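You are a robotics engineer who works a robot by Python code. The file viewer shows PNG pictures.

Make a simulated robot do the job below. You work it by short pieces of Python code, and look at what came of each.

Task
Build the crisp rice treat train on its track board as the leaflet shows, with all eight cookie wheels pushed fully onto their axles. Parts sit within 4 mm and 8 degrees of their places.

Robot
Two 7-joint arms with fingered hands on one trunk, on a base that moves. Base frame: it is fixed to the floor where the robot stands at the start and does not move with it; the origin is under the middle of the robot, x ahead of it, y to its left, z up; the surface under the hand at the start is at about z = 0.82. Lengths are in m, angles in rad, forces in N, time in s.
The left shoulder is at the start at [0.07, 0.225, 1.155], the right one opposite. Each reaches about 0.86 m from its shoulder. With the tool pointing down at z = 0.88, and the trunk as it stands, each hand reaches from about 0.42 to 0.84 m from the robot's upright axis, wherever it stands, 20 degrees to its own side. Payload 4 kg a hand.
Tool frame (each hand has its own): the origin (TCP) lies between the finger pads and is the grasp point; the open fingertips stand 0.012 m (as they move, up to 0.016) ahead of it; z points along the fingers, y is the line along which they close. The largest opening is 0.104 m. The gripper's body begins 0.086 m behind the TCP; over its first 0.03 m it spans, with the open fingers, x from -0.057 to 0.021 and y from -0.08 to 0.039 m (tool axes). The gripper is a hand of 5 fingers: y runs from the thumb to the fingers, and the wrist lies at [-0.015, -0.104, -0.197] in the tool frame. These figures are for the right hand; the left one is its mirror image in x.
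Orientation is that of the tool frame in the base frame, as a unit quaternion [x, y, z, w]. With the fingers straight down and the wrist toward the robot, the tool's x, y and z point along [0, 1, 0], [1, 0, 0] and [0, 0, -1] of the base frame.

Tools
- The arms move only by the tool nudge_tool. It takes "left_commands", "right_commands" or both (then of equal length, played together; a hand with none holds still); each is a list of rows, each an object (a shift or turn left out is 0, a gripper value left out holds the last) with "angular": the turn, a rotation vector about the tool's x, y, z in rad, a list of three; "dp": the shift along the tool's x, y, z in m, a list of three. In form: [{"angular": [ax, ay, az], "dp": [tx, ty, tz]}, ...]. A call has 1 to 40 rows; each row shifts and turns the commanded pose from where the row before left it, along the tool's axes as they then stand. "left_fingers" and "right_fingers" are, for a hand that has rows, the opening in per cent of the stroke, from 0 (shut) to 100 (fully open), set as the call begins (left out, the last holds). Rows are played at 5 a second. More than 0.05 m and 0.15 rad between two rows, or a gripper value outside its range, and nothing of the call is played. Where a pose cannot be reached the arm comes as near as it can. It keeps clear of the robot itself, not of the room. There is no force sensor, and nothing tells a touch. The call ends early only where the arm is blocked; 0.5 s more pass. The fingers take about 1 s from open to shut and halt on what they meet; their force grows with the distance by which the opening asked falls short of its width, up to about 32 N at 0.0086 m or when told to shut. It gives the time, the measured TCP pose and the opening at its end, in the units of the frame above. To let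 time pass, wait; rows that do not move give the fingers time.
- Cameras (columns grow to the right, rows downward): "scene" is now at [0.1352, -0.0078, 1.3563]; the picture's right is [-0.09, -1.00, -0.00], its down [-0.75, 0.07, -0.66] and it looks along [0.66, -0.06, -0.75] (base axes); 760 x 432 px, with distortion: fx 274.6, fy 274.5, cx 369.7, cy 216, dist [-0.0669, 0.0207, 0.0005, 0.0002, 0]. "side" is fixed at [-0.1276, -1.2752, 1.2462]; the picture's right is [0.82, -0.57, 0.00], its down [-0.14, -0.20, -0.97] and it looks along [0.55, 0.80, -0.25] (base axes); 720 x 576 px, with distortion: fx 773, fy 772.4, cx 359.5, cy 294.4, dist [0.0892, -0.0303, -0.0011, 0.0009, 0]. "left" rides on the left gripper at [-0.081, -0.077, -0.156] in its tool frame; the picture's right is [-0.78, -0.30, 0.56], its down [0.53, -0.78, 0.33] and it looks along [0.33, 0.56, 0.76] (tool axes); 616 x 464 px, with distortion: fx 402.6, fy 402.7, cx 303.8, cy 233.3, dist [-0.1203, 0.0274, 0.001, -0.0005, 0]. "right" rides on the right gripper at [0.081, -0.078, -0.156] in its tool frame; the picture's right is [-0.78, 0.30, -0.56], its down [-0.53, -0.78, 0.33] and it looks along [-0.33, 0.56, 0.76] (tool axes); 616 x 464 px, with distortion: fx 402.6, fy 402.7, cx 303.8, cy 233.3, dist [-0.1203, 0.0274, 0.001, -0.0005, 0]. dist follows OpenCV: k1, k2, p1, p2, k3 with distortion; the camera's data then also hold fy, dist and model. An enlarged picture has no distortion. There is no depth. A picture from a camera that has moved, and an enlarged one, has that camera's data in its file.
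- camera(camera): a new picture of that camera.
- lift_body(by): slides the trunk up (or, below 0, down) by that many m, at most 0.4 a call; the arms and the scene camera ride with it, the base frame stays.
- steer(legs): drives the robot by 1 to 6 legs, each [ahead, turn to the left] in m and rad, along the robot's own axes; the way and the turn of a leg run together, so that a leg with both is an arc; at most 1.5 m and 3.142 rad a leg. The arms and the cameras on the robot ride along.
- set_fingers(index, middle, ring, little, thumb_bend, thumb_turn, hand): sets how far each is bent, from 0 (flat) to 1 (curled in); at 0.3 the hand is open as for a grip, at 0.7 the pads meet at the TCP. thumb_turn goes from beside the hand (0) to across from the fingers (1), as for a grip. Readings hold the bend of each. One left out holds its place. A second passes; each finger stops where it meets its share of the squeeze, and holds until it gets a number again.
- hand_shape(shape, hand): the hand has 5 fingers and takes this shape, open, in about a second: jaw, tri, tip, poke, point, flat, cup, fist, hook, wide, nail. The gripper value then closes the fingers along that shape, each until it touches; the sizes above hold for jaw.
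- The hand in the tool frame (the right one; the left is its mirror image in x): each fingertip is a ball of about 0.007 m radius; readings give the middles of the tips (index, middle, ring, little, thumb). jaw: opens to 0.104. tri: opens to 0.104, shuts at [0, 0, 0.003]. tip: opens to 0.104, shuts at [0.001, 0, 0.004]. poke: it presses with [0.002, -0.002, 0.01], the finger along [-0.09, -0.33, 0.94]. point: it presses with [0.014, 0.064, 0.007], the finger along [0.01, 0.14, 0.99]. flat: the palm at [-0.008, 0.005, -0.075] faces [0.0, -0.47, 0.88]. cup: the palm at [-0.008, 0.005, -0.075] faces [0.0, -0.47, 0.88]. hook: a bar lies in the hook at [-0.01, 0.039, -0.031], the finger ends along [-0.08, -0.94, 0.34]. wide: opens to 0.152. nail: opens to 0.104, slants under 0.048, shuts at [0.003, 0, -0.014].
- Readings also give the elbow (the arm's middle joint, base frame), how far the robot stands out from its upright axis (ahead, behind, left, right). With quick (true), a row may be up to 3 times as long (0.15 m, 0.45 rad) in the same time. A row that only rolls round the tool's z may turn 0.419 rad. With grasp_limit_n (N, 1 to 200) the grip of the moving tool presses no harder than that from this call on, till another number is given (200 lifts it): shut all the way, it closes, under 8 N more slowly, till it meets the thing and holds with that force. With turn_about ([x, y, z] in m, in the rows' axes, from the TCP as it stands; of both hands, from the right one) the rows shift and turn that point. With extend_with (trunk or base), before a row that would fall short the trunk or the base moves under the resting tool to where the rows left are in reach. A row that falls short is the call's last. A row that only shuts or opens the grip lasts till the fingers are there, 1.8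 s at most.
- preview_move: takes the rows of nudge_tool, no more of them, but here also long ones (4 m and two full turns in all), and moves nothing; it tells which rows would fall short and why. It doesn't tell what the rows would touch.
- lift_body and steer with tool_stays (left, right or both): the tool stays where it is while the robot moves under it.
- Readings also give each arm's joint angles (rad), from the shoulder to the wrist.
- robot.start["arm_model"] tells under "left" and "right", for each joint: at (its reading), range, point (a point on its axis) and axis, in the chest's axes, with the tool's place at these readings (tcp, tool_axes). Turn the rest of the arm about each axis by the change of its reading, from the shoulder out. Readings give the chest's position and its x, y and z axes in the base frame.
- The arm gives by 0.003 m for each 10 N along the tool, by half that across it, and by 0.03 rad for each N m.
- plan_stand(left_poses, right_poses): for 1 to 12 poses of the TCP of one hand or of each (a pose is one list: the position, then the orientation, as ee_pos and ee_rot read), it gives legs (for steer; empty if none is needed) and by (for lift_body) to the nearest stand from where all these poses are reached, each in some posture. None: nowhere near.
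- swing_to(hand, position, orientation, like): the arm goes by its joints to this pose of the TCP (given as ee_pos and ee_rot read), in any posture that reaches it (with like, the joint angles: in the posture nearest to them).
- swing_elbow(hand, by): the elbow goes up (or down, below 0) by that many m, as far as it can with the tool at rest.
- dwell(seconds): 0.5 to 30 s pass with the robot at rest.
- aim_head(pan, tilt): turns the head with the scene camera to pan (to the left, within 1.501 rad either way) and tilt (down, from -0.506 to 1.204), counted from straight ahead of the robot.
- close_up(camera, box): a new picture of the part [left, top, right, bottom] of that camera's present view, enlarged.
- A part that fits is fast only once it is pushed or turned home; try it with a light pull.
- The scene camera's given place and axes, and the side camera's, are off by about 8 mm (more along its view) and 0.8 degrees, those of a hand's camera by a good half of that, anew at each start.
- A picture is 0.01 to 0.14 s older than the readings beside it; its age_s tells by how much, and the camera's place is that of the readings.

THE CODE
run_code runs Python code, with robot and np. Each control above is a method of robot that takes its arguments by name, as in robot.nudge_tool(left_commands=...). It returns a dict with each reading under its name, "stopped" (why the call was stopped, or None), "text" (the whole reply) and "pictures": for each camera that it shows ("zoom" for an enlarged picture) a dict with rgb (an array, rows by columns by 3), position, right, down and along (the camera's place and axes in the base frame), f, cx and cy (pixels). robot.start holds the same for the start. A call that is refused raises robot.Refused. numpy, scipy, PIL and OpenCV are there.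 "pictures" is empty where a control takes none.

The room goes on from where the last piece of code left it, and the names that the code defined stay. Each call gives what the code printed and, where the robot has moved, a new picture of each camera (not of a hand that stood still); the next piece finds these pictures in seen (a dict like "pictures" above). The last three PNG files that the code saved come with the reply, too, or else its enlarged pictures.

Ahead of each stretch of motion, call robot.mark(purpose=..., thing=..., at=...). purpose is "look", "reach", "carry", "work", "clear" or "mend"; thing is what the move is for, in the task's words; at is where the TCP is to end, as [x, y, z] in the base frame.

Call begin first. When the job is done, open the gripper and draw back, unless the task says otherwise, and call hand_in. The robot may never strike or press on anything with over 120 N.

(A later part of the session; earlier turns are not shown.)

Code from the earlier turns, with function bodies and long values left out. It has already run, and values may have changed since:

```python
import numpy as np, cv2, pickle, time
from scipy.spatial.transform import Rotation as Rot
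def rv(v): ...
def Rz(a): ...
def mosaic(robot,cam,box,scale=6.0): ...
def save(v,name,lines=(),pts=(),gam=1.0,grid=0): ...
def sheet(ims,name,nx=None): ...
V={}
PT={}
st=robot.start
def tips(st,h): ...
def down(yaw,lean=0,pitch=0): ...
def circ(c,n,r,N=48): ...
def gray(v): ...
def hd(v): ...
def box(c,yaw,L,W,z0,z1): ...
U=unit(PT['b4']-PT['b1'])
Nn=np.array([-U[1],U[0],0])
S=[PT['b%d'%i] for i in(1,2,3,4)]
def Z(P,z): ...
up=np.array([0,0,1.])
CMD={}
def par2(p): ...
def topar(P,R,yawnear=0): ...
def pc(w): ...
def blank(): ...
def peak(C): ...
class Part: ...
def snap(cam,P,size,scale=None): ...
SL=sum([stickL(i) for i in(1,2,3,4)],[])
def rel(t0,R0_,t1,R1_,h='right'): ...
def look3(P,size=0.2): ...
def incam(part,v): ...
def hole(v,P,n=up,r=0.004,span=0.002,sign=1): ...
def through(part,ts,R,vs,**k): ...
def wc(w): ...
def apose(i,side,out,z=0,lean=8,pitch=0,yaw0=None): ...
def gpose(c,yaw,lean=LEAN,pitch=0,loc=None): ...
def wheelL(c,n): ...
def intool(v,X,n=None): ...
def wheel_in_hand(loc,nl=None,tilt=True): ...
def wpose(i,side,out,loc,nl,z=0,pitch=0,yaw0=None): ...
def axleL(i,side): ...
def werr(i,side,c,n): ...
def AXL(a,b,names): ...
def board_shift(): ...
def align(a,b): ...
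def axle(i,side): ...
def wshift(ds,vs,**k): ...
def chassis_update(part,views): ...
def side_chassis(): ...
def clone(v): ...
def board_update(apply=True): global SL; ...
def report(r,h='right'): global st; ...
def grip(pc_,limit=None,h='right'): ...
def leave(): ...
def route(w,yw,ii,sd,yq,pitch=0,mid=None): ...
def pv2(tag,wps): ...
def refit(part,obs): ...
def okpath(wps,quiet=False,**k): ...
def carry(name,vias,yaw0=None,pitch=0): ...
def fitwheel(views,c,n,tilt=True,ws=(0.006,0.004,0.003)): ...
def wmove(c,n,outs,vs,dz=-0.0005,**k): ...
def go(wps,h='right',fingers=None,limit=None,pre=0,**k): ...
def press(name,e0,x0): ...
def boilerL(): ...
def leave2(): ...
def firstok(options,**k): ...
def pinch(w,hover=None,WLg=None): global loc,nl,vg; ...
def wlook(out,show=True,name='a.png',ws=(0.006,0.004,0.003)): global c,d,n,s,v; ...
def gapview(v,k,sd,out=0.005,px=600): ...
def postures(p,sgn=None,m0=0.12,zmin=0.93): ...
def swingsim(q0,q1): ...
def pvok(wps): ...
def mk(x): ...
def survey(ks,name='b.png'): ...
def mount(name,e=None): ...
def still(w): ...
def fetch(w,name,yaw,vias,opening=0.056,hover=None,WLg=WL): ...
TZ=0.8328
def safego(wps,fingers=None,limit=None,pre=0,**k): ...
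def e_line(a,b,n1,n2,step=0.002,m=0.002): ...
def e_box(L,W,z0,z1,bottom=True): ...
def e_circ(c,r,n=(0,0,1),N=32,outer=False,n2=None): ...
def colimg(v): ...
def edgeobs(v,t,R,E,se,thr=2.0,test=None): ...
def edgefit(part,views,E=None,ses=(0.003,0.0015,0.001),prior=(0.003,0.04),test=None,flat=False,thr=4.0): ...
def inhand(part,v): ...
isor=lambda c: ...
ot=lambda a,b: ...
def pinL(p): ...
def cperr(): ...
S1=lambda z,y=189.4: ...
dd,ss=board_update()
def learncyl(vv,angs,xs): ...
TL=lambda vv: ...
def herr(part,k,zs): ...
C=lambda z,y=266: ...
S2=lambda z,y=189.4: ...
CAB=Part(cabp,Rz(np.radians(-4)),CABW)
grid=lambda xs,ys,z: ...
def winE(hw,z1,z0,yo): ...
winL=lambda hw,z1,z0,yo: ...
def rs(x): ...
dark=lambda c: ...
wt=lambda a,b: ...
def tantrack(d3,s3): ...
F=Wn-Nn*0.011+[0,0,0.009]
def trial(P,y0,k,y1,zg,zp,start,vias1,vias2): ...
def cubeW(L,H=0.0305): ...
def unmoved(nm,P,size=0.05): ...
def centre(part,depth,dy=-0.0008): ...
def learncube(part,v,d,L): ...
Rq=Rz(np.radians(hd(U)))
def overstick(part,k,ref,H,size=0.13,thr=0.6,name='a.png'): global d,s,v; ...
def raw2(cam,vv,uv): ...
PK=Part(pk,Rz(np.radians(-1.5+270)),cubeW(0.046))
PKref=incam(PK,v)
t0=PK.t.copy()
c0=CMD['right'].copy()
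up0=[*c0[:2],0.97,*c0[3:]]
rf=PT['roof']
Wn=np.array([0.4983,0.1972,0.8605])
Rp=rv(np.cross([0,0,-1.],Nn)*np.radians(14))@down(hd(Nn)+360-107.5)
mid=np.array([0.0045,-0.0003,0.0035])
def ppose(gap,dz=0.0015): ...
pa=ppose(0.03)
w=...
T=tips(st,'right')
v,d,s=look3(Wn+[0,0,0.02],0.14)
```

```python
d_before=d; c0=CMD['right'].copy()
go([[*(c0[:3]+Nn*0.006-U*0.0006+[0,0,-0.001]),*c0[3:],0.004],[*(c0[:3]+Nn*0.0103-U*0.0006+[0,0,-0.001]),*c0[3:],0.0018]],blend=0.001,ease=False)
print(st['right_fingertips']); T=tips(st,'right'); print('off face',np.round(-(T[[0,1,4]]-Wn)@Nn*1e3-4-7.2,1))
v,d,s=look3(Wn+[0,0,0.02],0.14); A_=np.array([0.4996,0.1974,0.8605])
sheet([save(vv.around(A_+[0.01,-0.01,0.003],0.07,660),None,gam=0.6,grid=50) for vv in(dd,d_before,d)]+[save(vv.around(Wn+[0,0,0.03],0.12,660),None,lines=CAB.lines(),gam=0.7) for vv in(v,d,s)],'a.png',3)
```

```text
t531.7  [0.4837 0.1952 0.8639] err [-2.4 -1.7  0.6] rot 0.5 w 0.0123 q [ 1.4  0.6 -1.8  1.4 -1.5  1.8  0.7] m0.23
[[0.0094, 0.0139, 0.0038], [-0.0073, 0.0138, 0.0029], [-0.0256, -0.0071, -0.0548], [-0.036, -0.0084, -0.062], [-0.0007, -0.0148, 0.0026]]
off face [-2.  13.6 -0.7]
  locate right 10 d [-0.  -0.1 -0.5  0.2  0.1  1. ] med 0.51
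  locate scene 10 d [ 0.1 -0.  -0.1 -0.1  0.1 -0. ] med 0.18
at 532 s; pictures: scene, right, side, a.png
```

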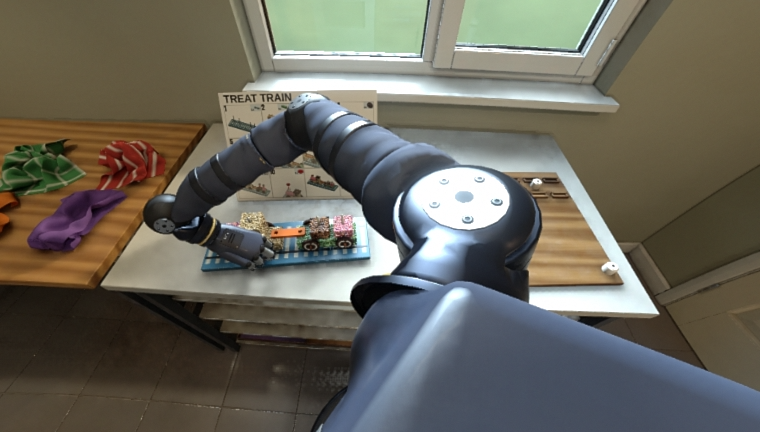

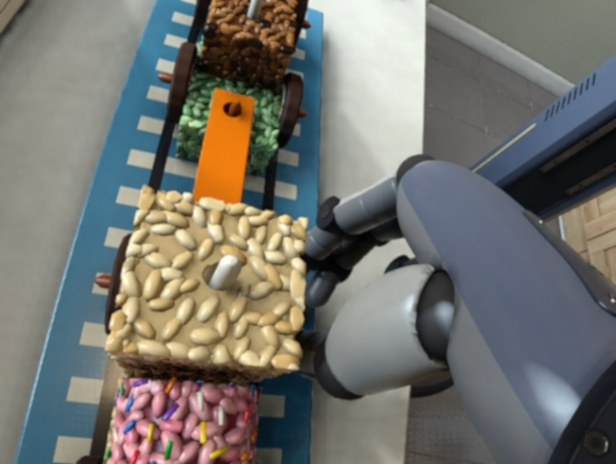

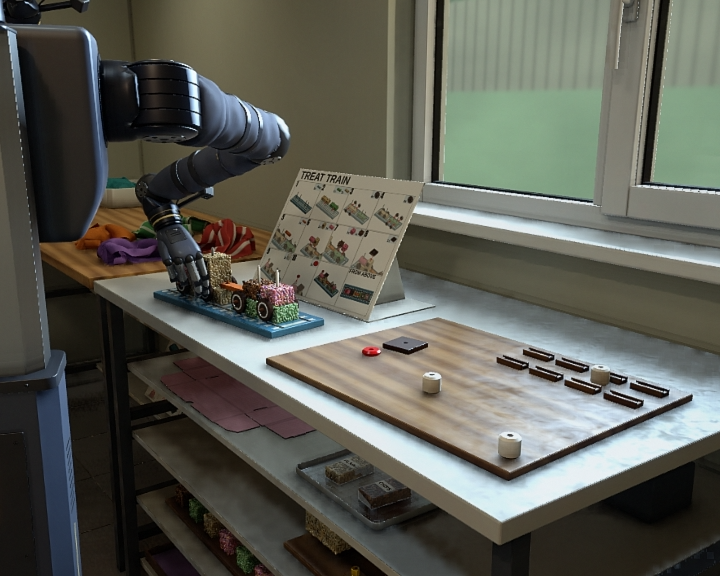

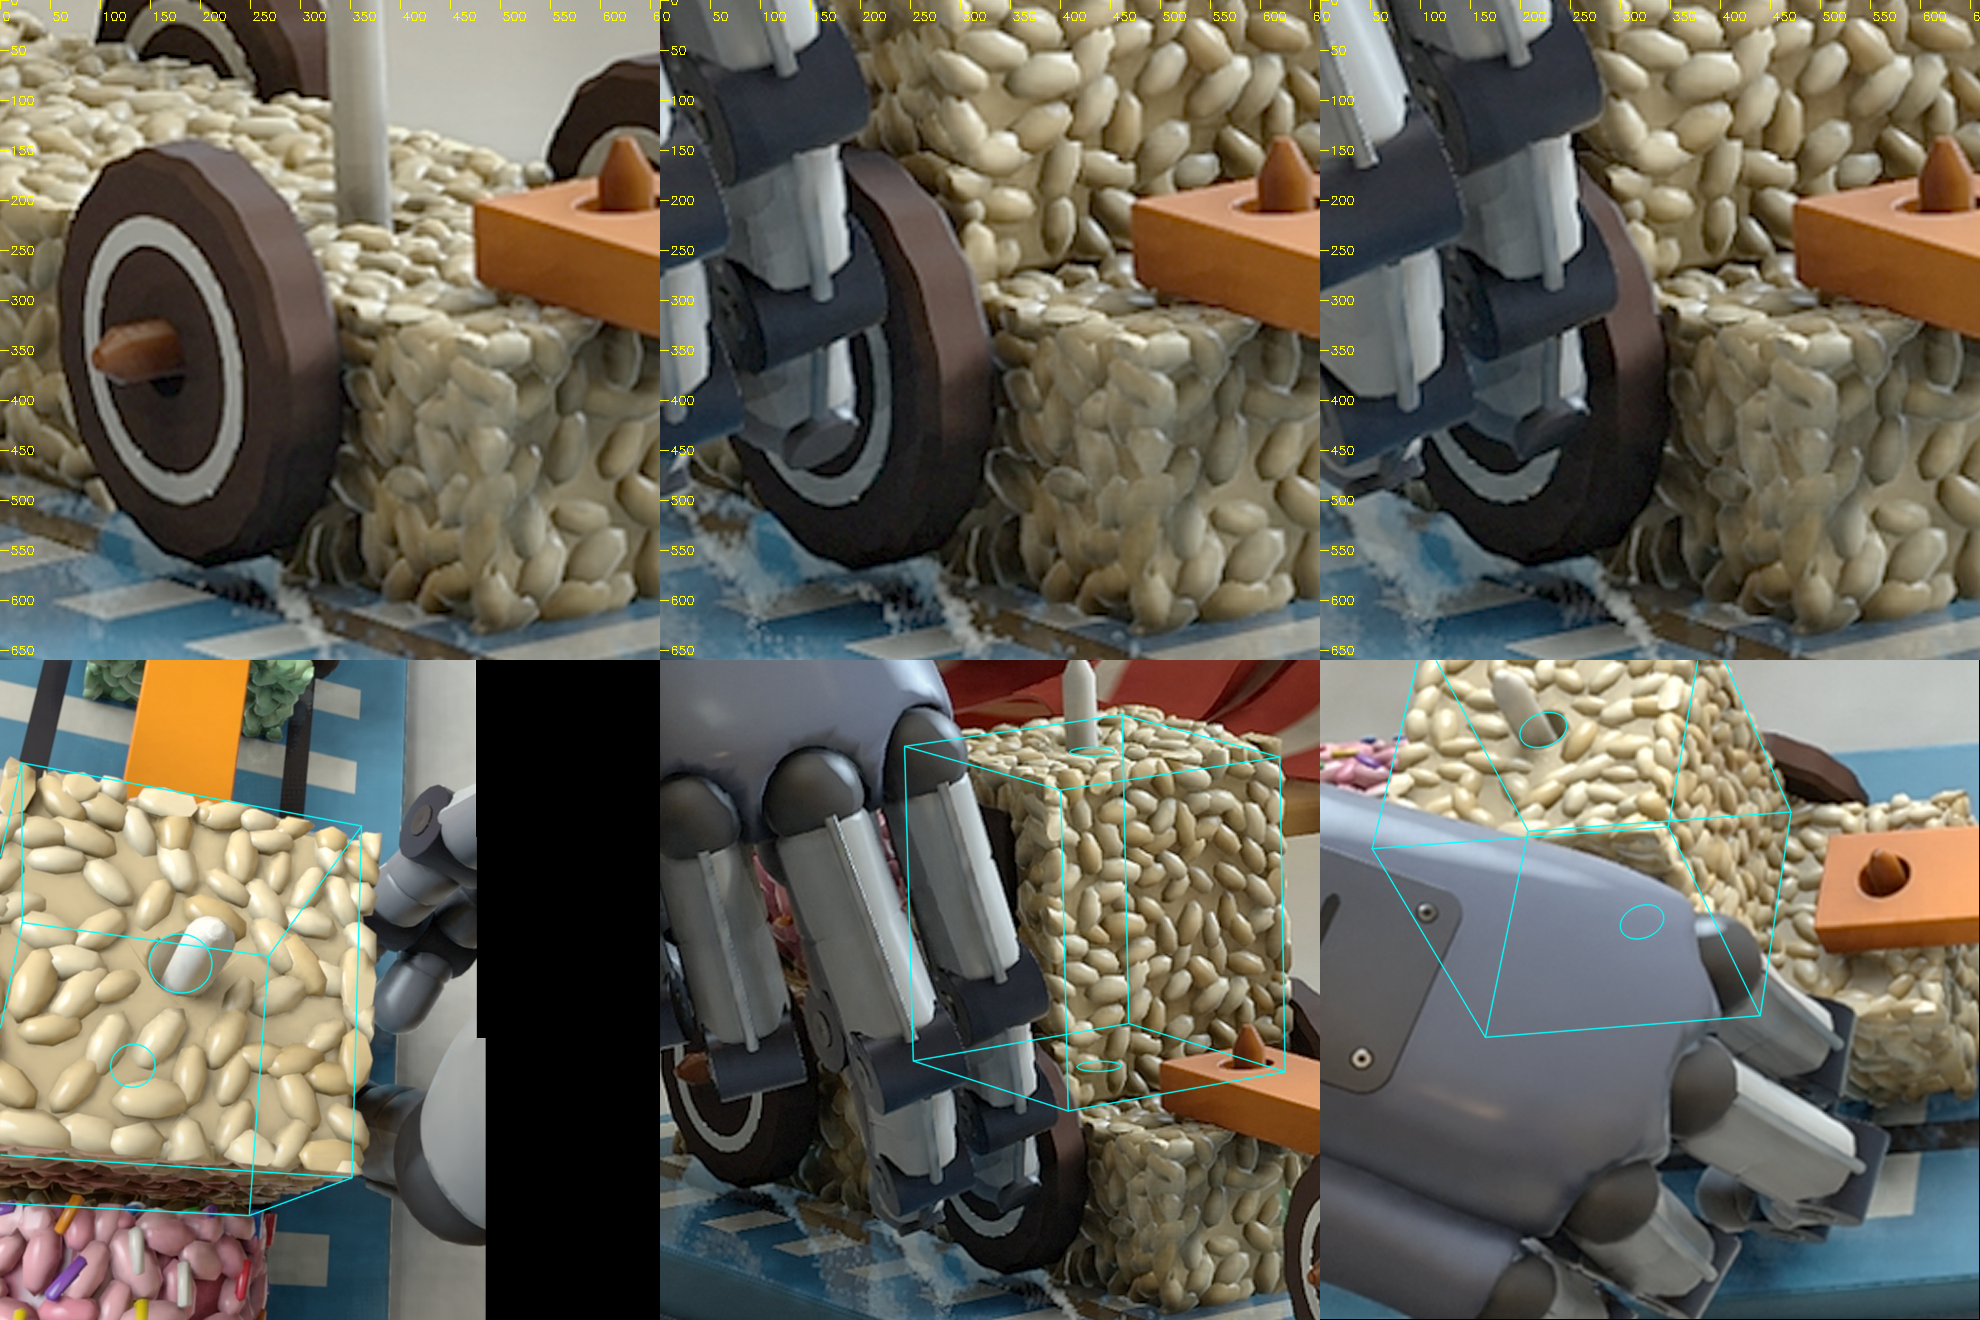

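```python
c0=CMD['right'].copy(); ry=14.2
RFW=box([0,0],0,0.056,0.056,-0.0085,0)+[circ(np.zeros(3),up,0.0042)]; RF=Part(rf,Rz(np.radians(ry+270)),RFW); RF.E=e_box(0.056,0.056,-0.0085,0)+e_circ([0,0,0],0.0042)
d=snap('side',rf,0.12); edgefit(RF,[d,V['r0']],flat=True); print([np.linalg.norm(PT[a]-PT[b]) for a,b in(('rFL','rFR'),('rFL','rNL'),('rNR','rNL'),('rNR','rFR'))])
g=gpose(RF.t,hd(RF.R[:,0])+270,0,0,loc=np.array([0,-0.0015,0])); g[0]+=0.001; g[1]+=0.0015; print(g)
robot.mark(purpose='reach',thing='roof',at=[*g[:2],0.843])
go([[*(c0[:3]-Nn*0.016+[0,0,0.003]),*c0[3:],0.007]],ease=False)
safego([[*(c0[:3]-Nn*0.035+[0,0,0.06]),*c0[3:],0.025],[0.46,0.12,0.975,240,5,2],[0.57,-0.09,0.98,212,0,0],[*g[:2],0.93,*g[3:]],[*g[:2],0.866,*g[3:],0.02]],fingers=pc(0.068),v=0.046,blend=0.03)
v=mosaic(robot,'right',[60,130,420,464],3.5); d=snap('side',rf,0.14); T=tips(st,'right'); print(st['right_fingertips'])
hv=hole(v,RF.t,span=0.004,r=0.0042); print(hv,'in tool',np.round(intool(v,hv[0])*1e3,1))
sheet([save(vv.around(rf+[0,0,0.01],0.13,900),None,lines=RF.lines()+TL(vv),pts=[hv[0]],gam=0.7) for vv in(v,d)],'a.png')
survey([(1,-1),(0,-1)])
```

```text
edges [210, 176] med mm 0.14 t [ 0.6615 -0.2694  0.8414] ypr [-75.33   0.    -0.  ]
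[np.float64(0.055396117026003916), np.float64(0.05547680971717037), np.float64(0.05523558213599096), np.float64(0.05524922671387307)]
[np.float64(0.6610738257540171), np.float64(-0.26828724975745233), np.float64(0.8413881688679631), np.float64(194.6651466548798), 0, 0]
t533.5  [0.4694 0.1936 0.8675] err [-0.9 -0.7  1.2] rot 0.4 w 0.0124 q [ 1.4  0.6 -1.8  1.5 -1.5  1.8  0.7] m0.24
t537.8  [ 0.6616 -0.2694  0.8672] err [ 0.5 -1.1  1.2] rot 0.2 w 0.0709 q [ 1.4  2.  -2.1  1.5 -1.2  1.5  0.3] m0.47
[[0.0092, 0.0407, 0.0045], [-0.0092, 0.0405, 0.0037], [-0.0257, -0.0067, -0.0564], [-0.0361, -0.0077, -0.0617], [-0.0006, -0.0429, 0.003]]
(array([ 0.6603, -0.2694,  0.8414]), np.float32(32.4161)) in tool [ 0.2 -0.1 24.3]
  board moved: stick1 [-0.  0.  0.] stick4 [-0.1  0.   0. ] 32
  track 6 med err mm 0.06 t [0.5275 0.2147 0.867 ] ypr [99.46  0.    0.  ]
  track 6 med err mm 0.02 t [0.5505 0.0592 0.8672] ypr [-80.98   0.     0.  ]
  wheel [0.5    0.1974 0.8605] hd 9.7 tilt -0.2 [72, 72] res 0.14
1 -1  vs axle: out 5.0 along -0.5 up -1.8 mm; yaw 0.2 tilt 0.2
  wheel [0.485  0.2861 0.8605] hd 9.8 tilt -0.1 [71, 71] res 0.19
0 -1  vs axle: out 5.2 along -0.6 up -1.8 mm; yaw 0.3 tilt 0.1
at 538 s; pictures: scene, right, side, a.png, b.png
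```

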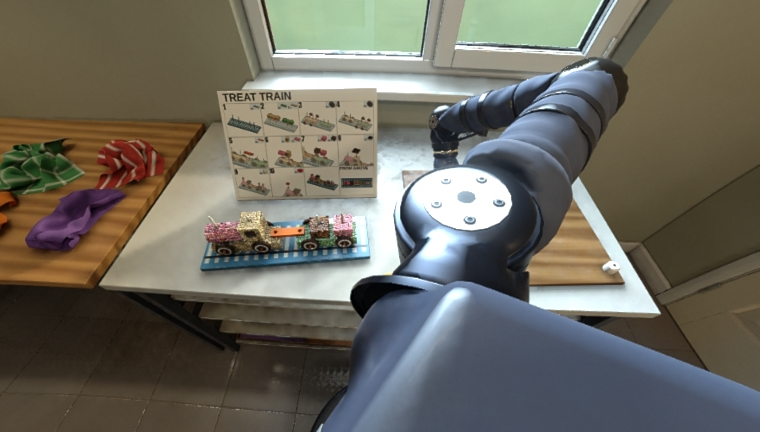

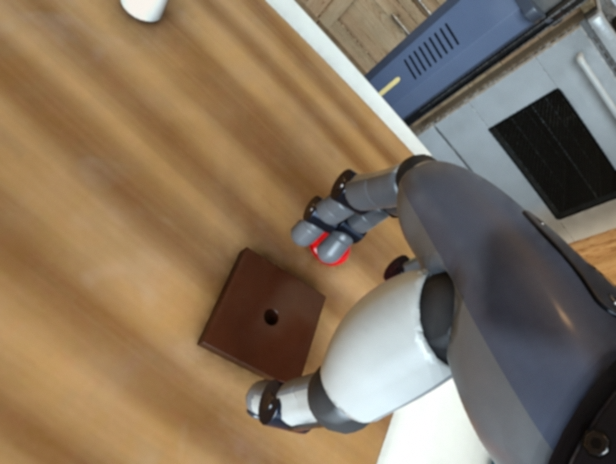

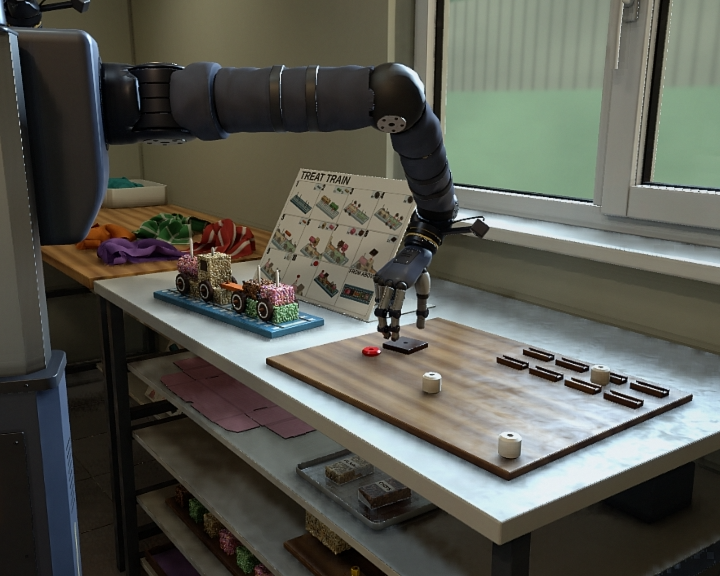

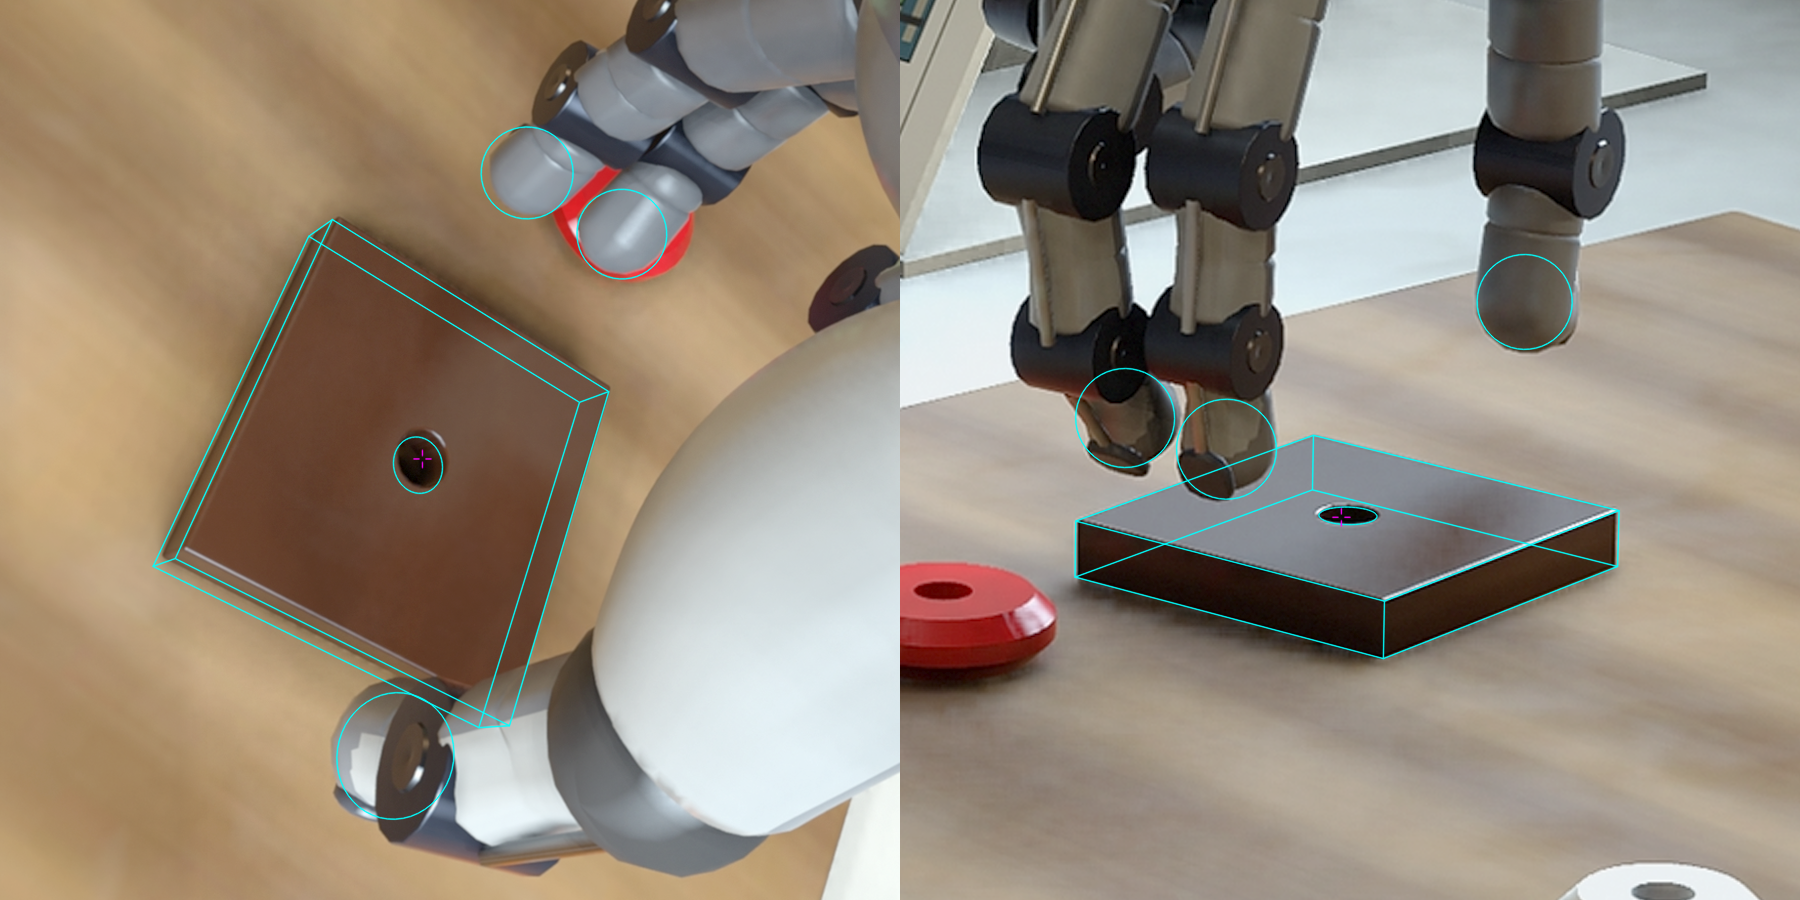

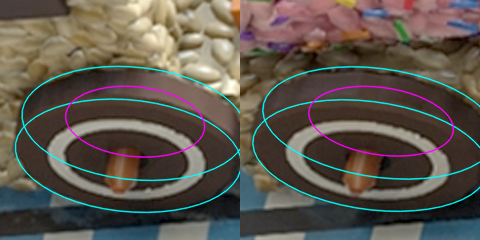

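```python
P,R=par2(CMD['right']); p=P+R@[0,0.0008,0]
go([[*p[:2],0.850,CMD['right'][3],0,-1.3,0.008],[*p[:2],0.8412,CMD['right'][3],0,-1.3,0.003]],fingers=pc(0.064),blend=0.002,ease=False)
T=tips(st,'right'); print(st['right_fingertips'],'tip height',np.round((T[[0,1,4],2]-TZ)*1e3,1))
v=mosaic(robot,'right',[130,160,400,464],3.5); d=snap('side',rf,0.12); hv=hole(v,RF.t,span=0.004,r=0.0042); print('in tool',np.round(intool(v,hv[0])*1e3,1))
sheet([save(vv.around(rf+[0,0,0.003],0.11,900),None,lines=RF.lines()+TL(vv),gam=0.7) for vv in(v,d)],'a.png')
```

```text
t539.2  [ 0.6596 -0.2685  0.8443] err [-0.7 -0.   3.1] rot 0.6 w 0.0652 q [ 1.4  1.9 -2.1  1.4 -1.1  1.5  0.3] m0.42
[[0.0091, 0.0389, 0.0045], [-0.0092, 0.0393, 0.0036], [-0.0257, -0.0067, -0.0564], [-0.0361, -0.0077, -0.0617], [0.001, -0.0402, 0.003]] tip height [7.5 8.4 8. ]
in tool [ 1.6 -0.9  1.9]
at 539 s; pictures: scene, right, side, a.png
```

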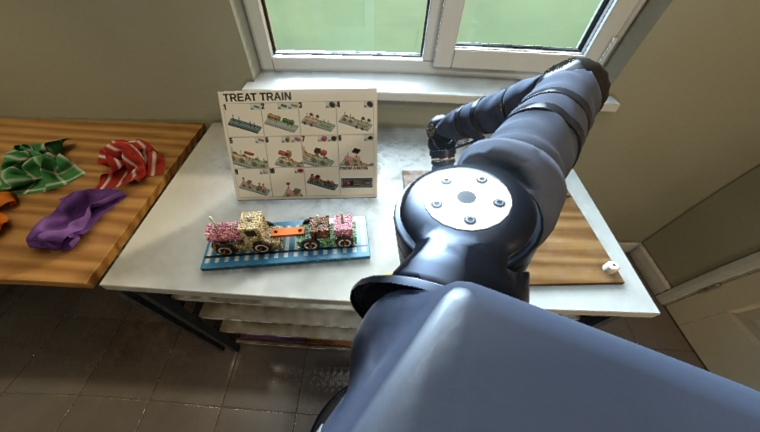

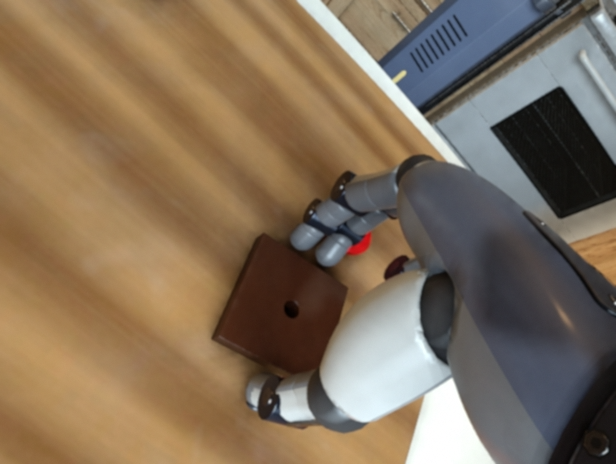

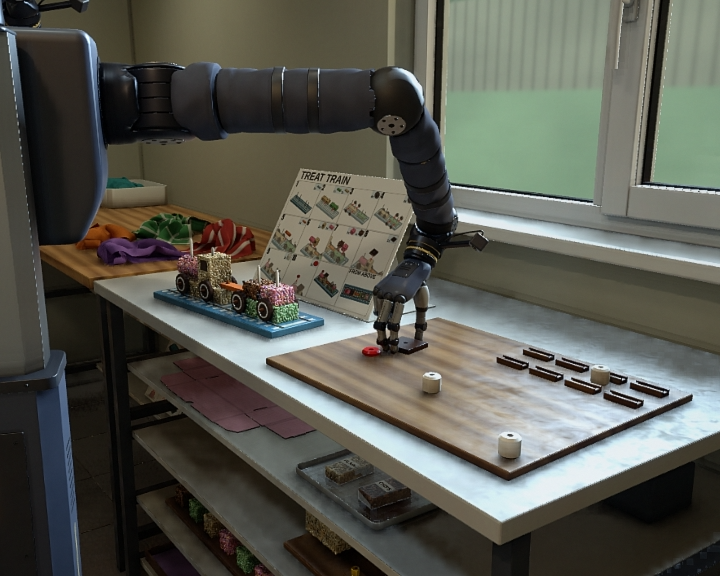

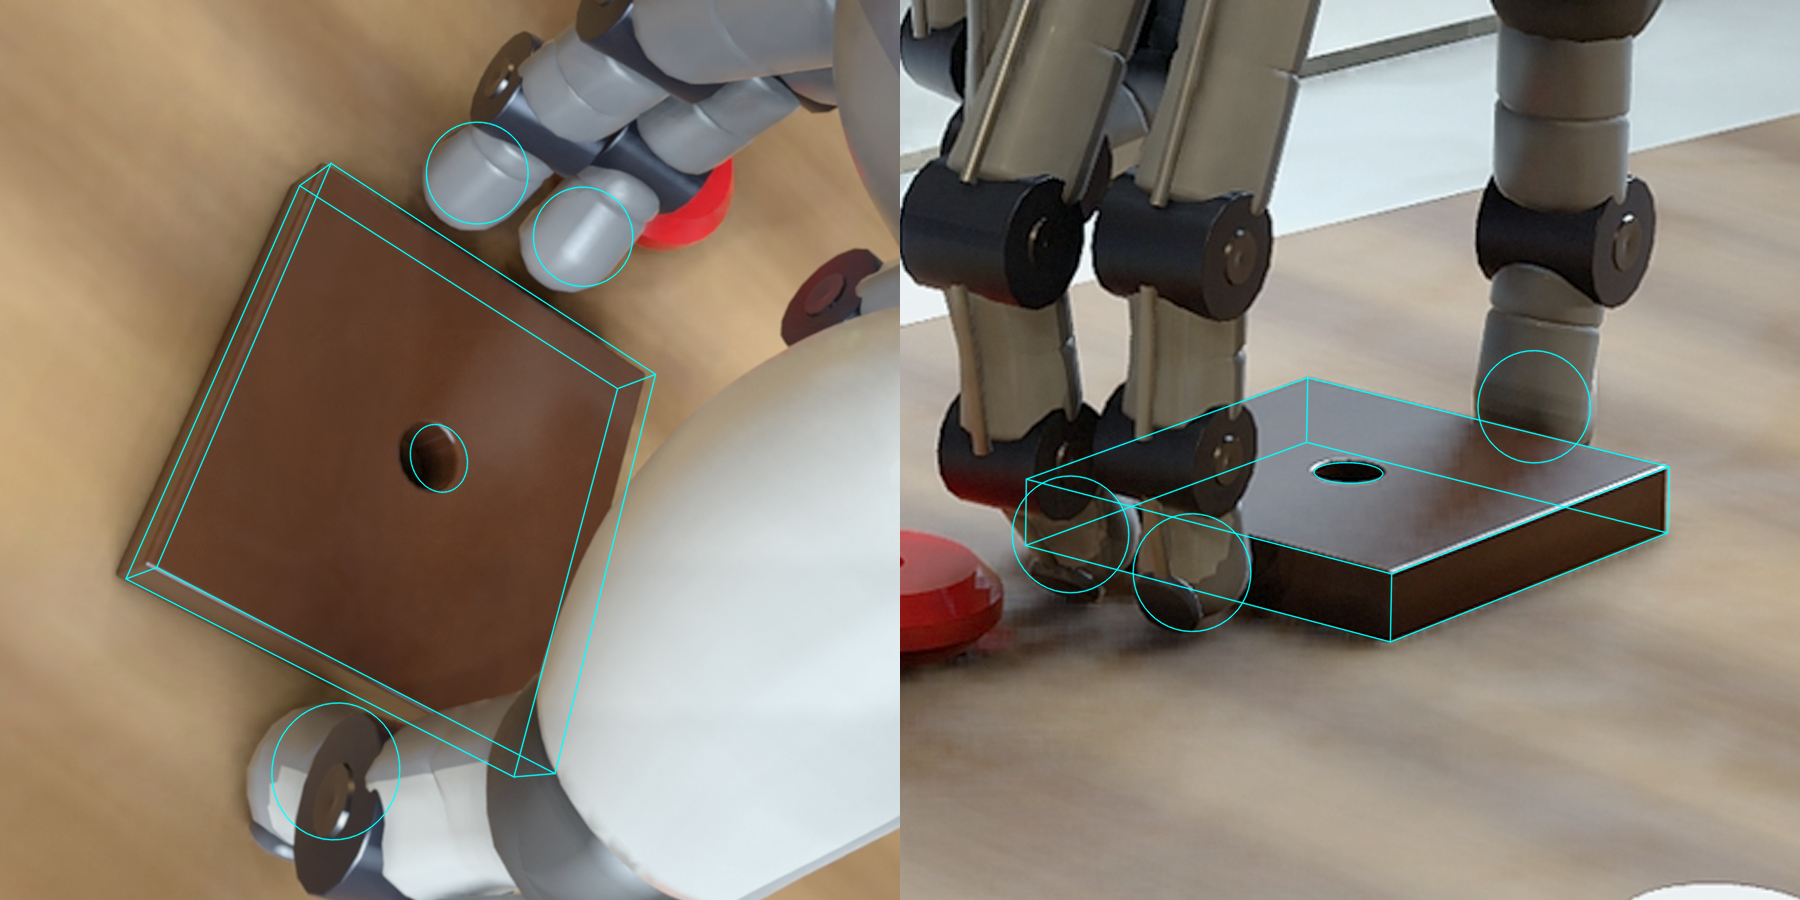

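```python
grip(0,5); print(st['right_fingertips'])
v=mosaic(robot,'right',[130,160,400,464],3.5); d=snap('side',rf,0.12); edgefit(RF,[v,d],prior=(0.003,0.05)); T=tips(st,'right'); print(np.round((T[[0,1,4]]-RF.t)@RF.R*1e3,1)); hv0=v.proj(hole(v,RF.t,span=0.003,r=0.0042)[0]); hv0=(hv0-[v.cx,v.cy])/v.f
im=[save(vv.around(RF.t+[0,0,0.003],0.1,800),None,lines=RF.lines()+TL(vv),gam=0.7) for vv in(v,d)]; RF.hold()
assert 0.048<st['right_width']<0.058
robot.mark(purpose='carry',thing='roof',at=[*S[1][:2],0.939]); c0=CMD['right'].copy(); go([[*c0[:2],c0[2]+0.024,*c0[3:],0.008]]); print(st['right_fingertips'])
RF.ride(); v=mosaic(robot,'right',[130,160,400,464],3.5); d=snap('side',RF.t,0.12); edgefit(RF,[v,d],prior=(0.003,0.1)); T=tips(st,'right'); print(np.round((T[[0,1,4]]-RF.t)@RF.R*1e3,1)); RF.hold()
hv1=(v.proj(hole(v,RF.t,span=0.003,r=0.0042)[0])-[v.cx,v.cy])/v.f; print('hole moved in picture mm',np.round((hv1-hv0)*190,2))
sheet(im+[save(vv.around(RF.t+[0,0,0.003],0.1,800),None,lines=RF.lines()+TL(vv),gam=0.7) for vv in(v,d)],'a.png',2)
```

```text
t539.9  [ 0.6606 -0.268   0.8447] err [0.3 0.5 3.5] rot 0.6 w 0.0535 q [ 1.4  1.9 -2.1  1.4 -1.1  1.5  0.3] m0.42
[[0.0076, 0.0322, 0.0041], [-0.0092, 0.0323, 0.0041], [-0.0257, -0.0067, -0.0564], [-0.0361, -0.0077, -0.0617], [0.0005, -0.0385, 0.003]]
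  edges [184, 193] med mm 0.16 t [ 0.6652 -0.2695  0.8414] ypr [-76.74  -0.64   0.25]
[[  5.9 -36.2  -0.4]
 [-10.9 -36.7  -0.2]
 [ -3.   34.3  -0.3]]
  in hand [ 2.6 -4.1  3.2]
t541.3  [ 0.6603 -0.269   0.8657] err [ 0.  -0.5  0.5] rot 0.2 w 0.0515 q [ 1.4  1.9 -2.1  1.5 -1.1  1.5  0.3] m0.47
[[0.0082, 0.0299, 0.0044], [-0.0088, 0.0305, 0.0043], [-0.0248, -0.0059, -0.0629], [-0.0367, -0.0078, -0.068], [0.0, -0.0367, 0.0032]]
  edges [179, 173] med mm 0.20 t [ 0.6638 -0.2685  0.8631] ypr [-76.27  -0.26  -1.4 ]
[[  8.4 -33.3  -2. ]
 [ -8.6 -34.2  -1.7]
 [ -1.   33.1  -0.6]]
  in hand [ 0.4 -3.6  2.6]
hole moved in picture mm [-0.11  0.29]
at 541 s; pictures: scene, right, side, a.png
```

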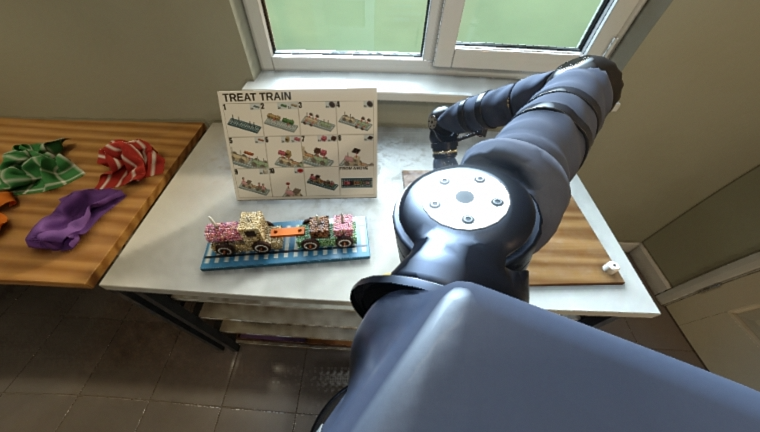

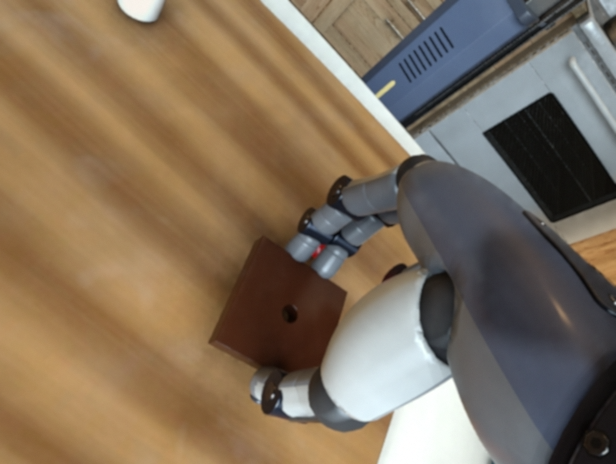

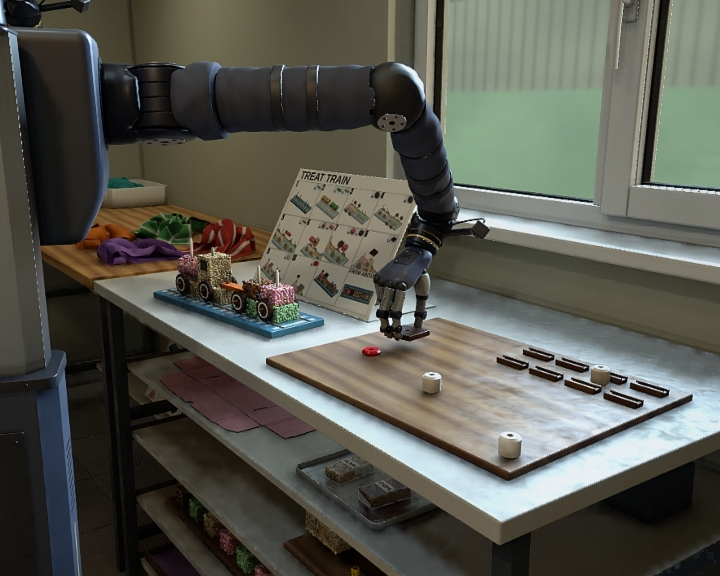

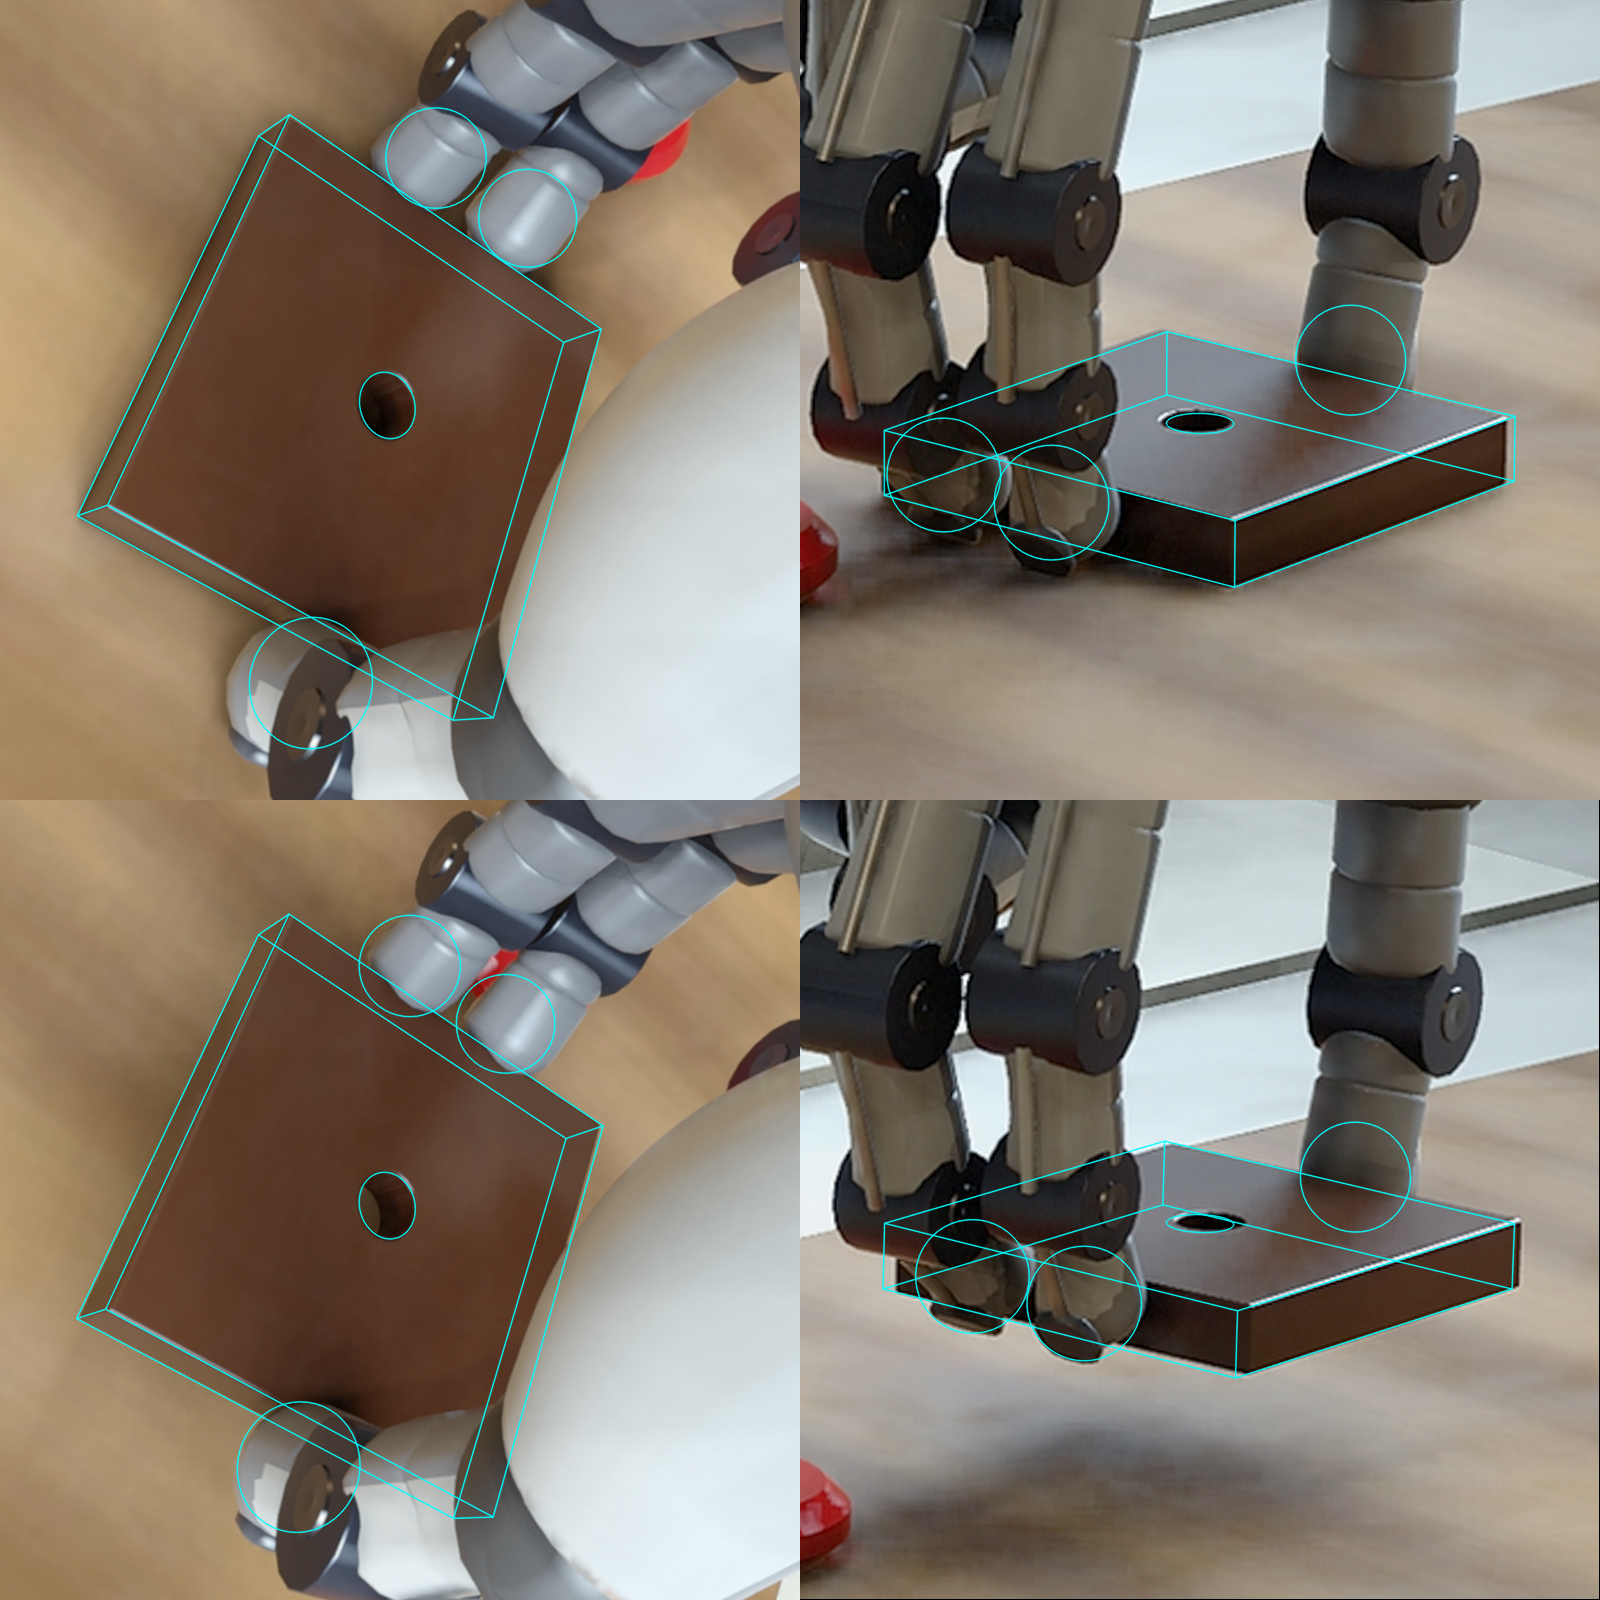

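```python
def shiftin(va,vb,P,size=0.016):
    c=va.proj(P); w=int(size*va.f/np.linalg.norm(P-va.pos0)); cb=c-[va.cx,va.cy]+[vb.cx,vb.cy]
    A=cv2.getRectSubPix(gray(va),(w,w),tuple(map(float,c))); B=cv2.getRectSubPix(gray(vb),(w+40,w+40),tuple(map(float,cb)))
    p=peak(cv2.matchTemplate(B,A,cv2.TM_CCOEFF_NORMED)); return None if p is None else np.round([p[0]*size/w*1e3,p[1]*size/w*1e3,p[2]],3)
va,da=v,d; r=robot.dwell(seconds=1.5); report(r); print(st['right_fingertips'])
v=mosaic(robot,'right',[130,160,400,464],3.5); d=snap('side',RF.t,0.12)
for nm,P in(('hole',[0,0,0]),('corner thumb side',[0.028,0.028,-0.003]),('corner finger side',[0.028,-0.028,-0.003])): print(nm,'hand',shiftin(va,v,RF.w(P)),'side',shiftin(da,d,RF.w(P)))
blank()
```

```text
t542.8  [ 0.6604 -0.269   0.8654] err [ 0.1 -0.5  0.2] rot 0.2 w 0.0512 q [ 1.4  1.9 -2.1  1.5 -1.1  1.5  0.3] m0.47
[[0.0089, 0.0307, 0.0043], [-0.0088, 0.0305, 0.0043], [-0.0251, -0.0045, -0.0633], [-0.0374, -0.0059, -0.0687], [0.0018, -0.0367, 0.0026]]
hole hand [-0.003 -0.     0.997] side [0.029 0.48  0.972]
corner thumb side hand [ 0.015 -0.035  0.999] side [-0.079  0.511  0.985]
corner finger side hand [ 0.021 -0.01   0.999] side [-0.108  0.471  0.99 ]
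at 543 s; pictures: scene, side, z.png
```

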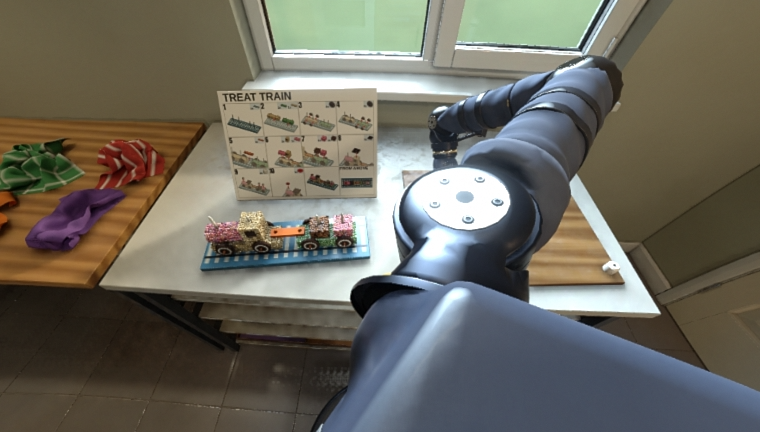

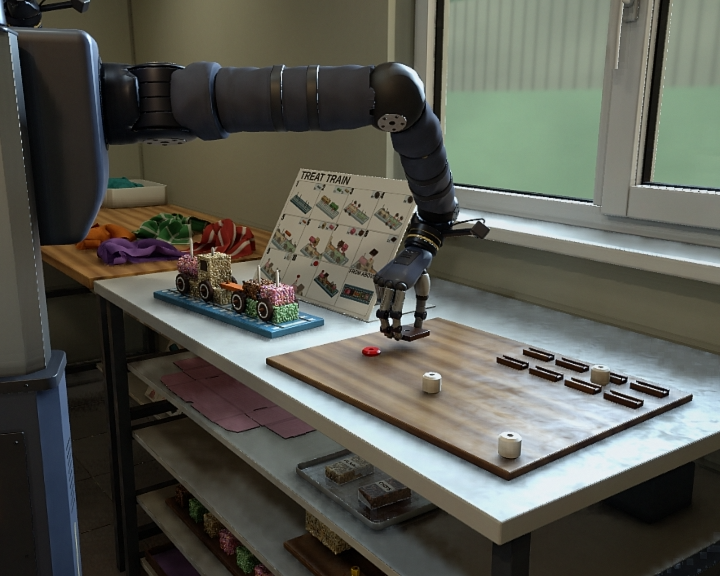

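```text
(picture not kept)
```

```python
RF.t=RF.t+[0.0008,-0.0003,-0.0003]; RF.R=Rot.from_euler('ZYX',[-76.2,-0.3,-1.0],degrees=True).as_matrix()
tg=S[1]+Nn*0.0006; e=rel(RF.t,RF.R,Z(tg,0.962),Rq); print(e); c0=CMD['right'].copy()
o=[[c0[0]-0.005,c0[1]+0.02,0.92,*c0[3:],0.02],[0.60,-0.08,0.972,192,*e[4:]],[*e[:2],0.978,*e[3:]],[*e,0.01]]
assert okpath(o+[[*e[:2],0.937,*e[3:]]],v=0.03,blend=0.05)
safego(o,v=0.03,blend=0.05); print(st['right_fingertips']); assert st['right_width']>0.047
RF.ride(); va=v; v,d,s=look3(RF.t-[0,0,0.01],0.16); edgefit(RF,[v,d,s],prior=(0.004,0.05),ses=(0.004,0.002,0.001)); RF.hold(); herr(RF,1,(0,-0.0085))
sheet([save(vv.around(RF.w([0,0,-0.012]),0.11,660),None,lines=RF.lines()+SL,gam=0.7) for vv in(v,d,s)],'a.png')
```

```text
[  0.5219   0.2153   0.9644 190.2738  -0.2848  -0.2956]
t547.7  [0.5226 0.2152 0.9647] err [ 0.7 -0.1  0.3] rot 0.3 w 0.0509 q [ 1.5  1.  -1.7  1.3 -0.9  1.5  1.3] m0.49
[[0.0083, 0.0297, 0.0045], [-0.0088, 0.0305, 0.0043], [-0.0251, -0.0045, -0.0633], [-0.0374, -0.0059, -0.0687], [0.0018, -0.0367, 0.0026]]
  locate right 13 d [ 0.9  0.9 -1.1 -1.6  0.6 -0.4] med 0.5
  locate scene 34 d [-0.  -0.   0.1  0.   0.3  0.1] med 0.1
  edges [172, 167, 166] med mm 0.20 t [0.5258 0.2131 0.9622] ypr [-80.52   0.99  -0.19]
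  in hand [ 2.6 -2.8  2.4]
   z+0.000 along 1.5 across -0.0 above tip 15.6
   z-0.009 along 1.4 across -0.1 above tip 7.1
   yaw off 0.1
at 548 s; pictures: scene, right, side, a.png
```

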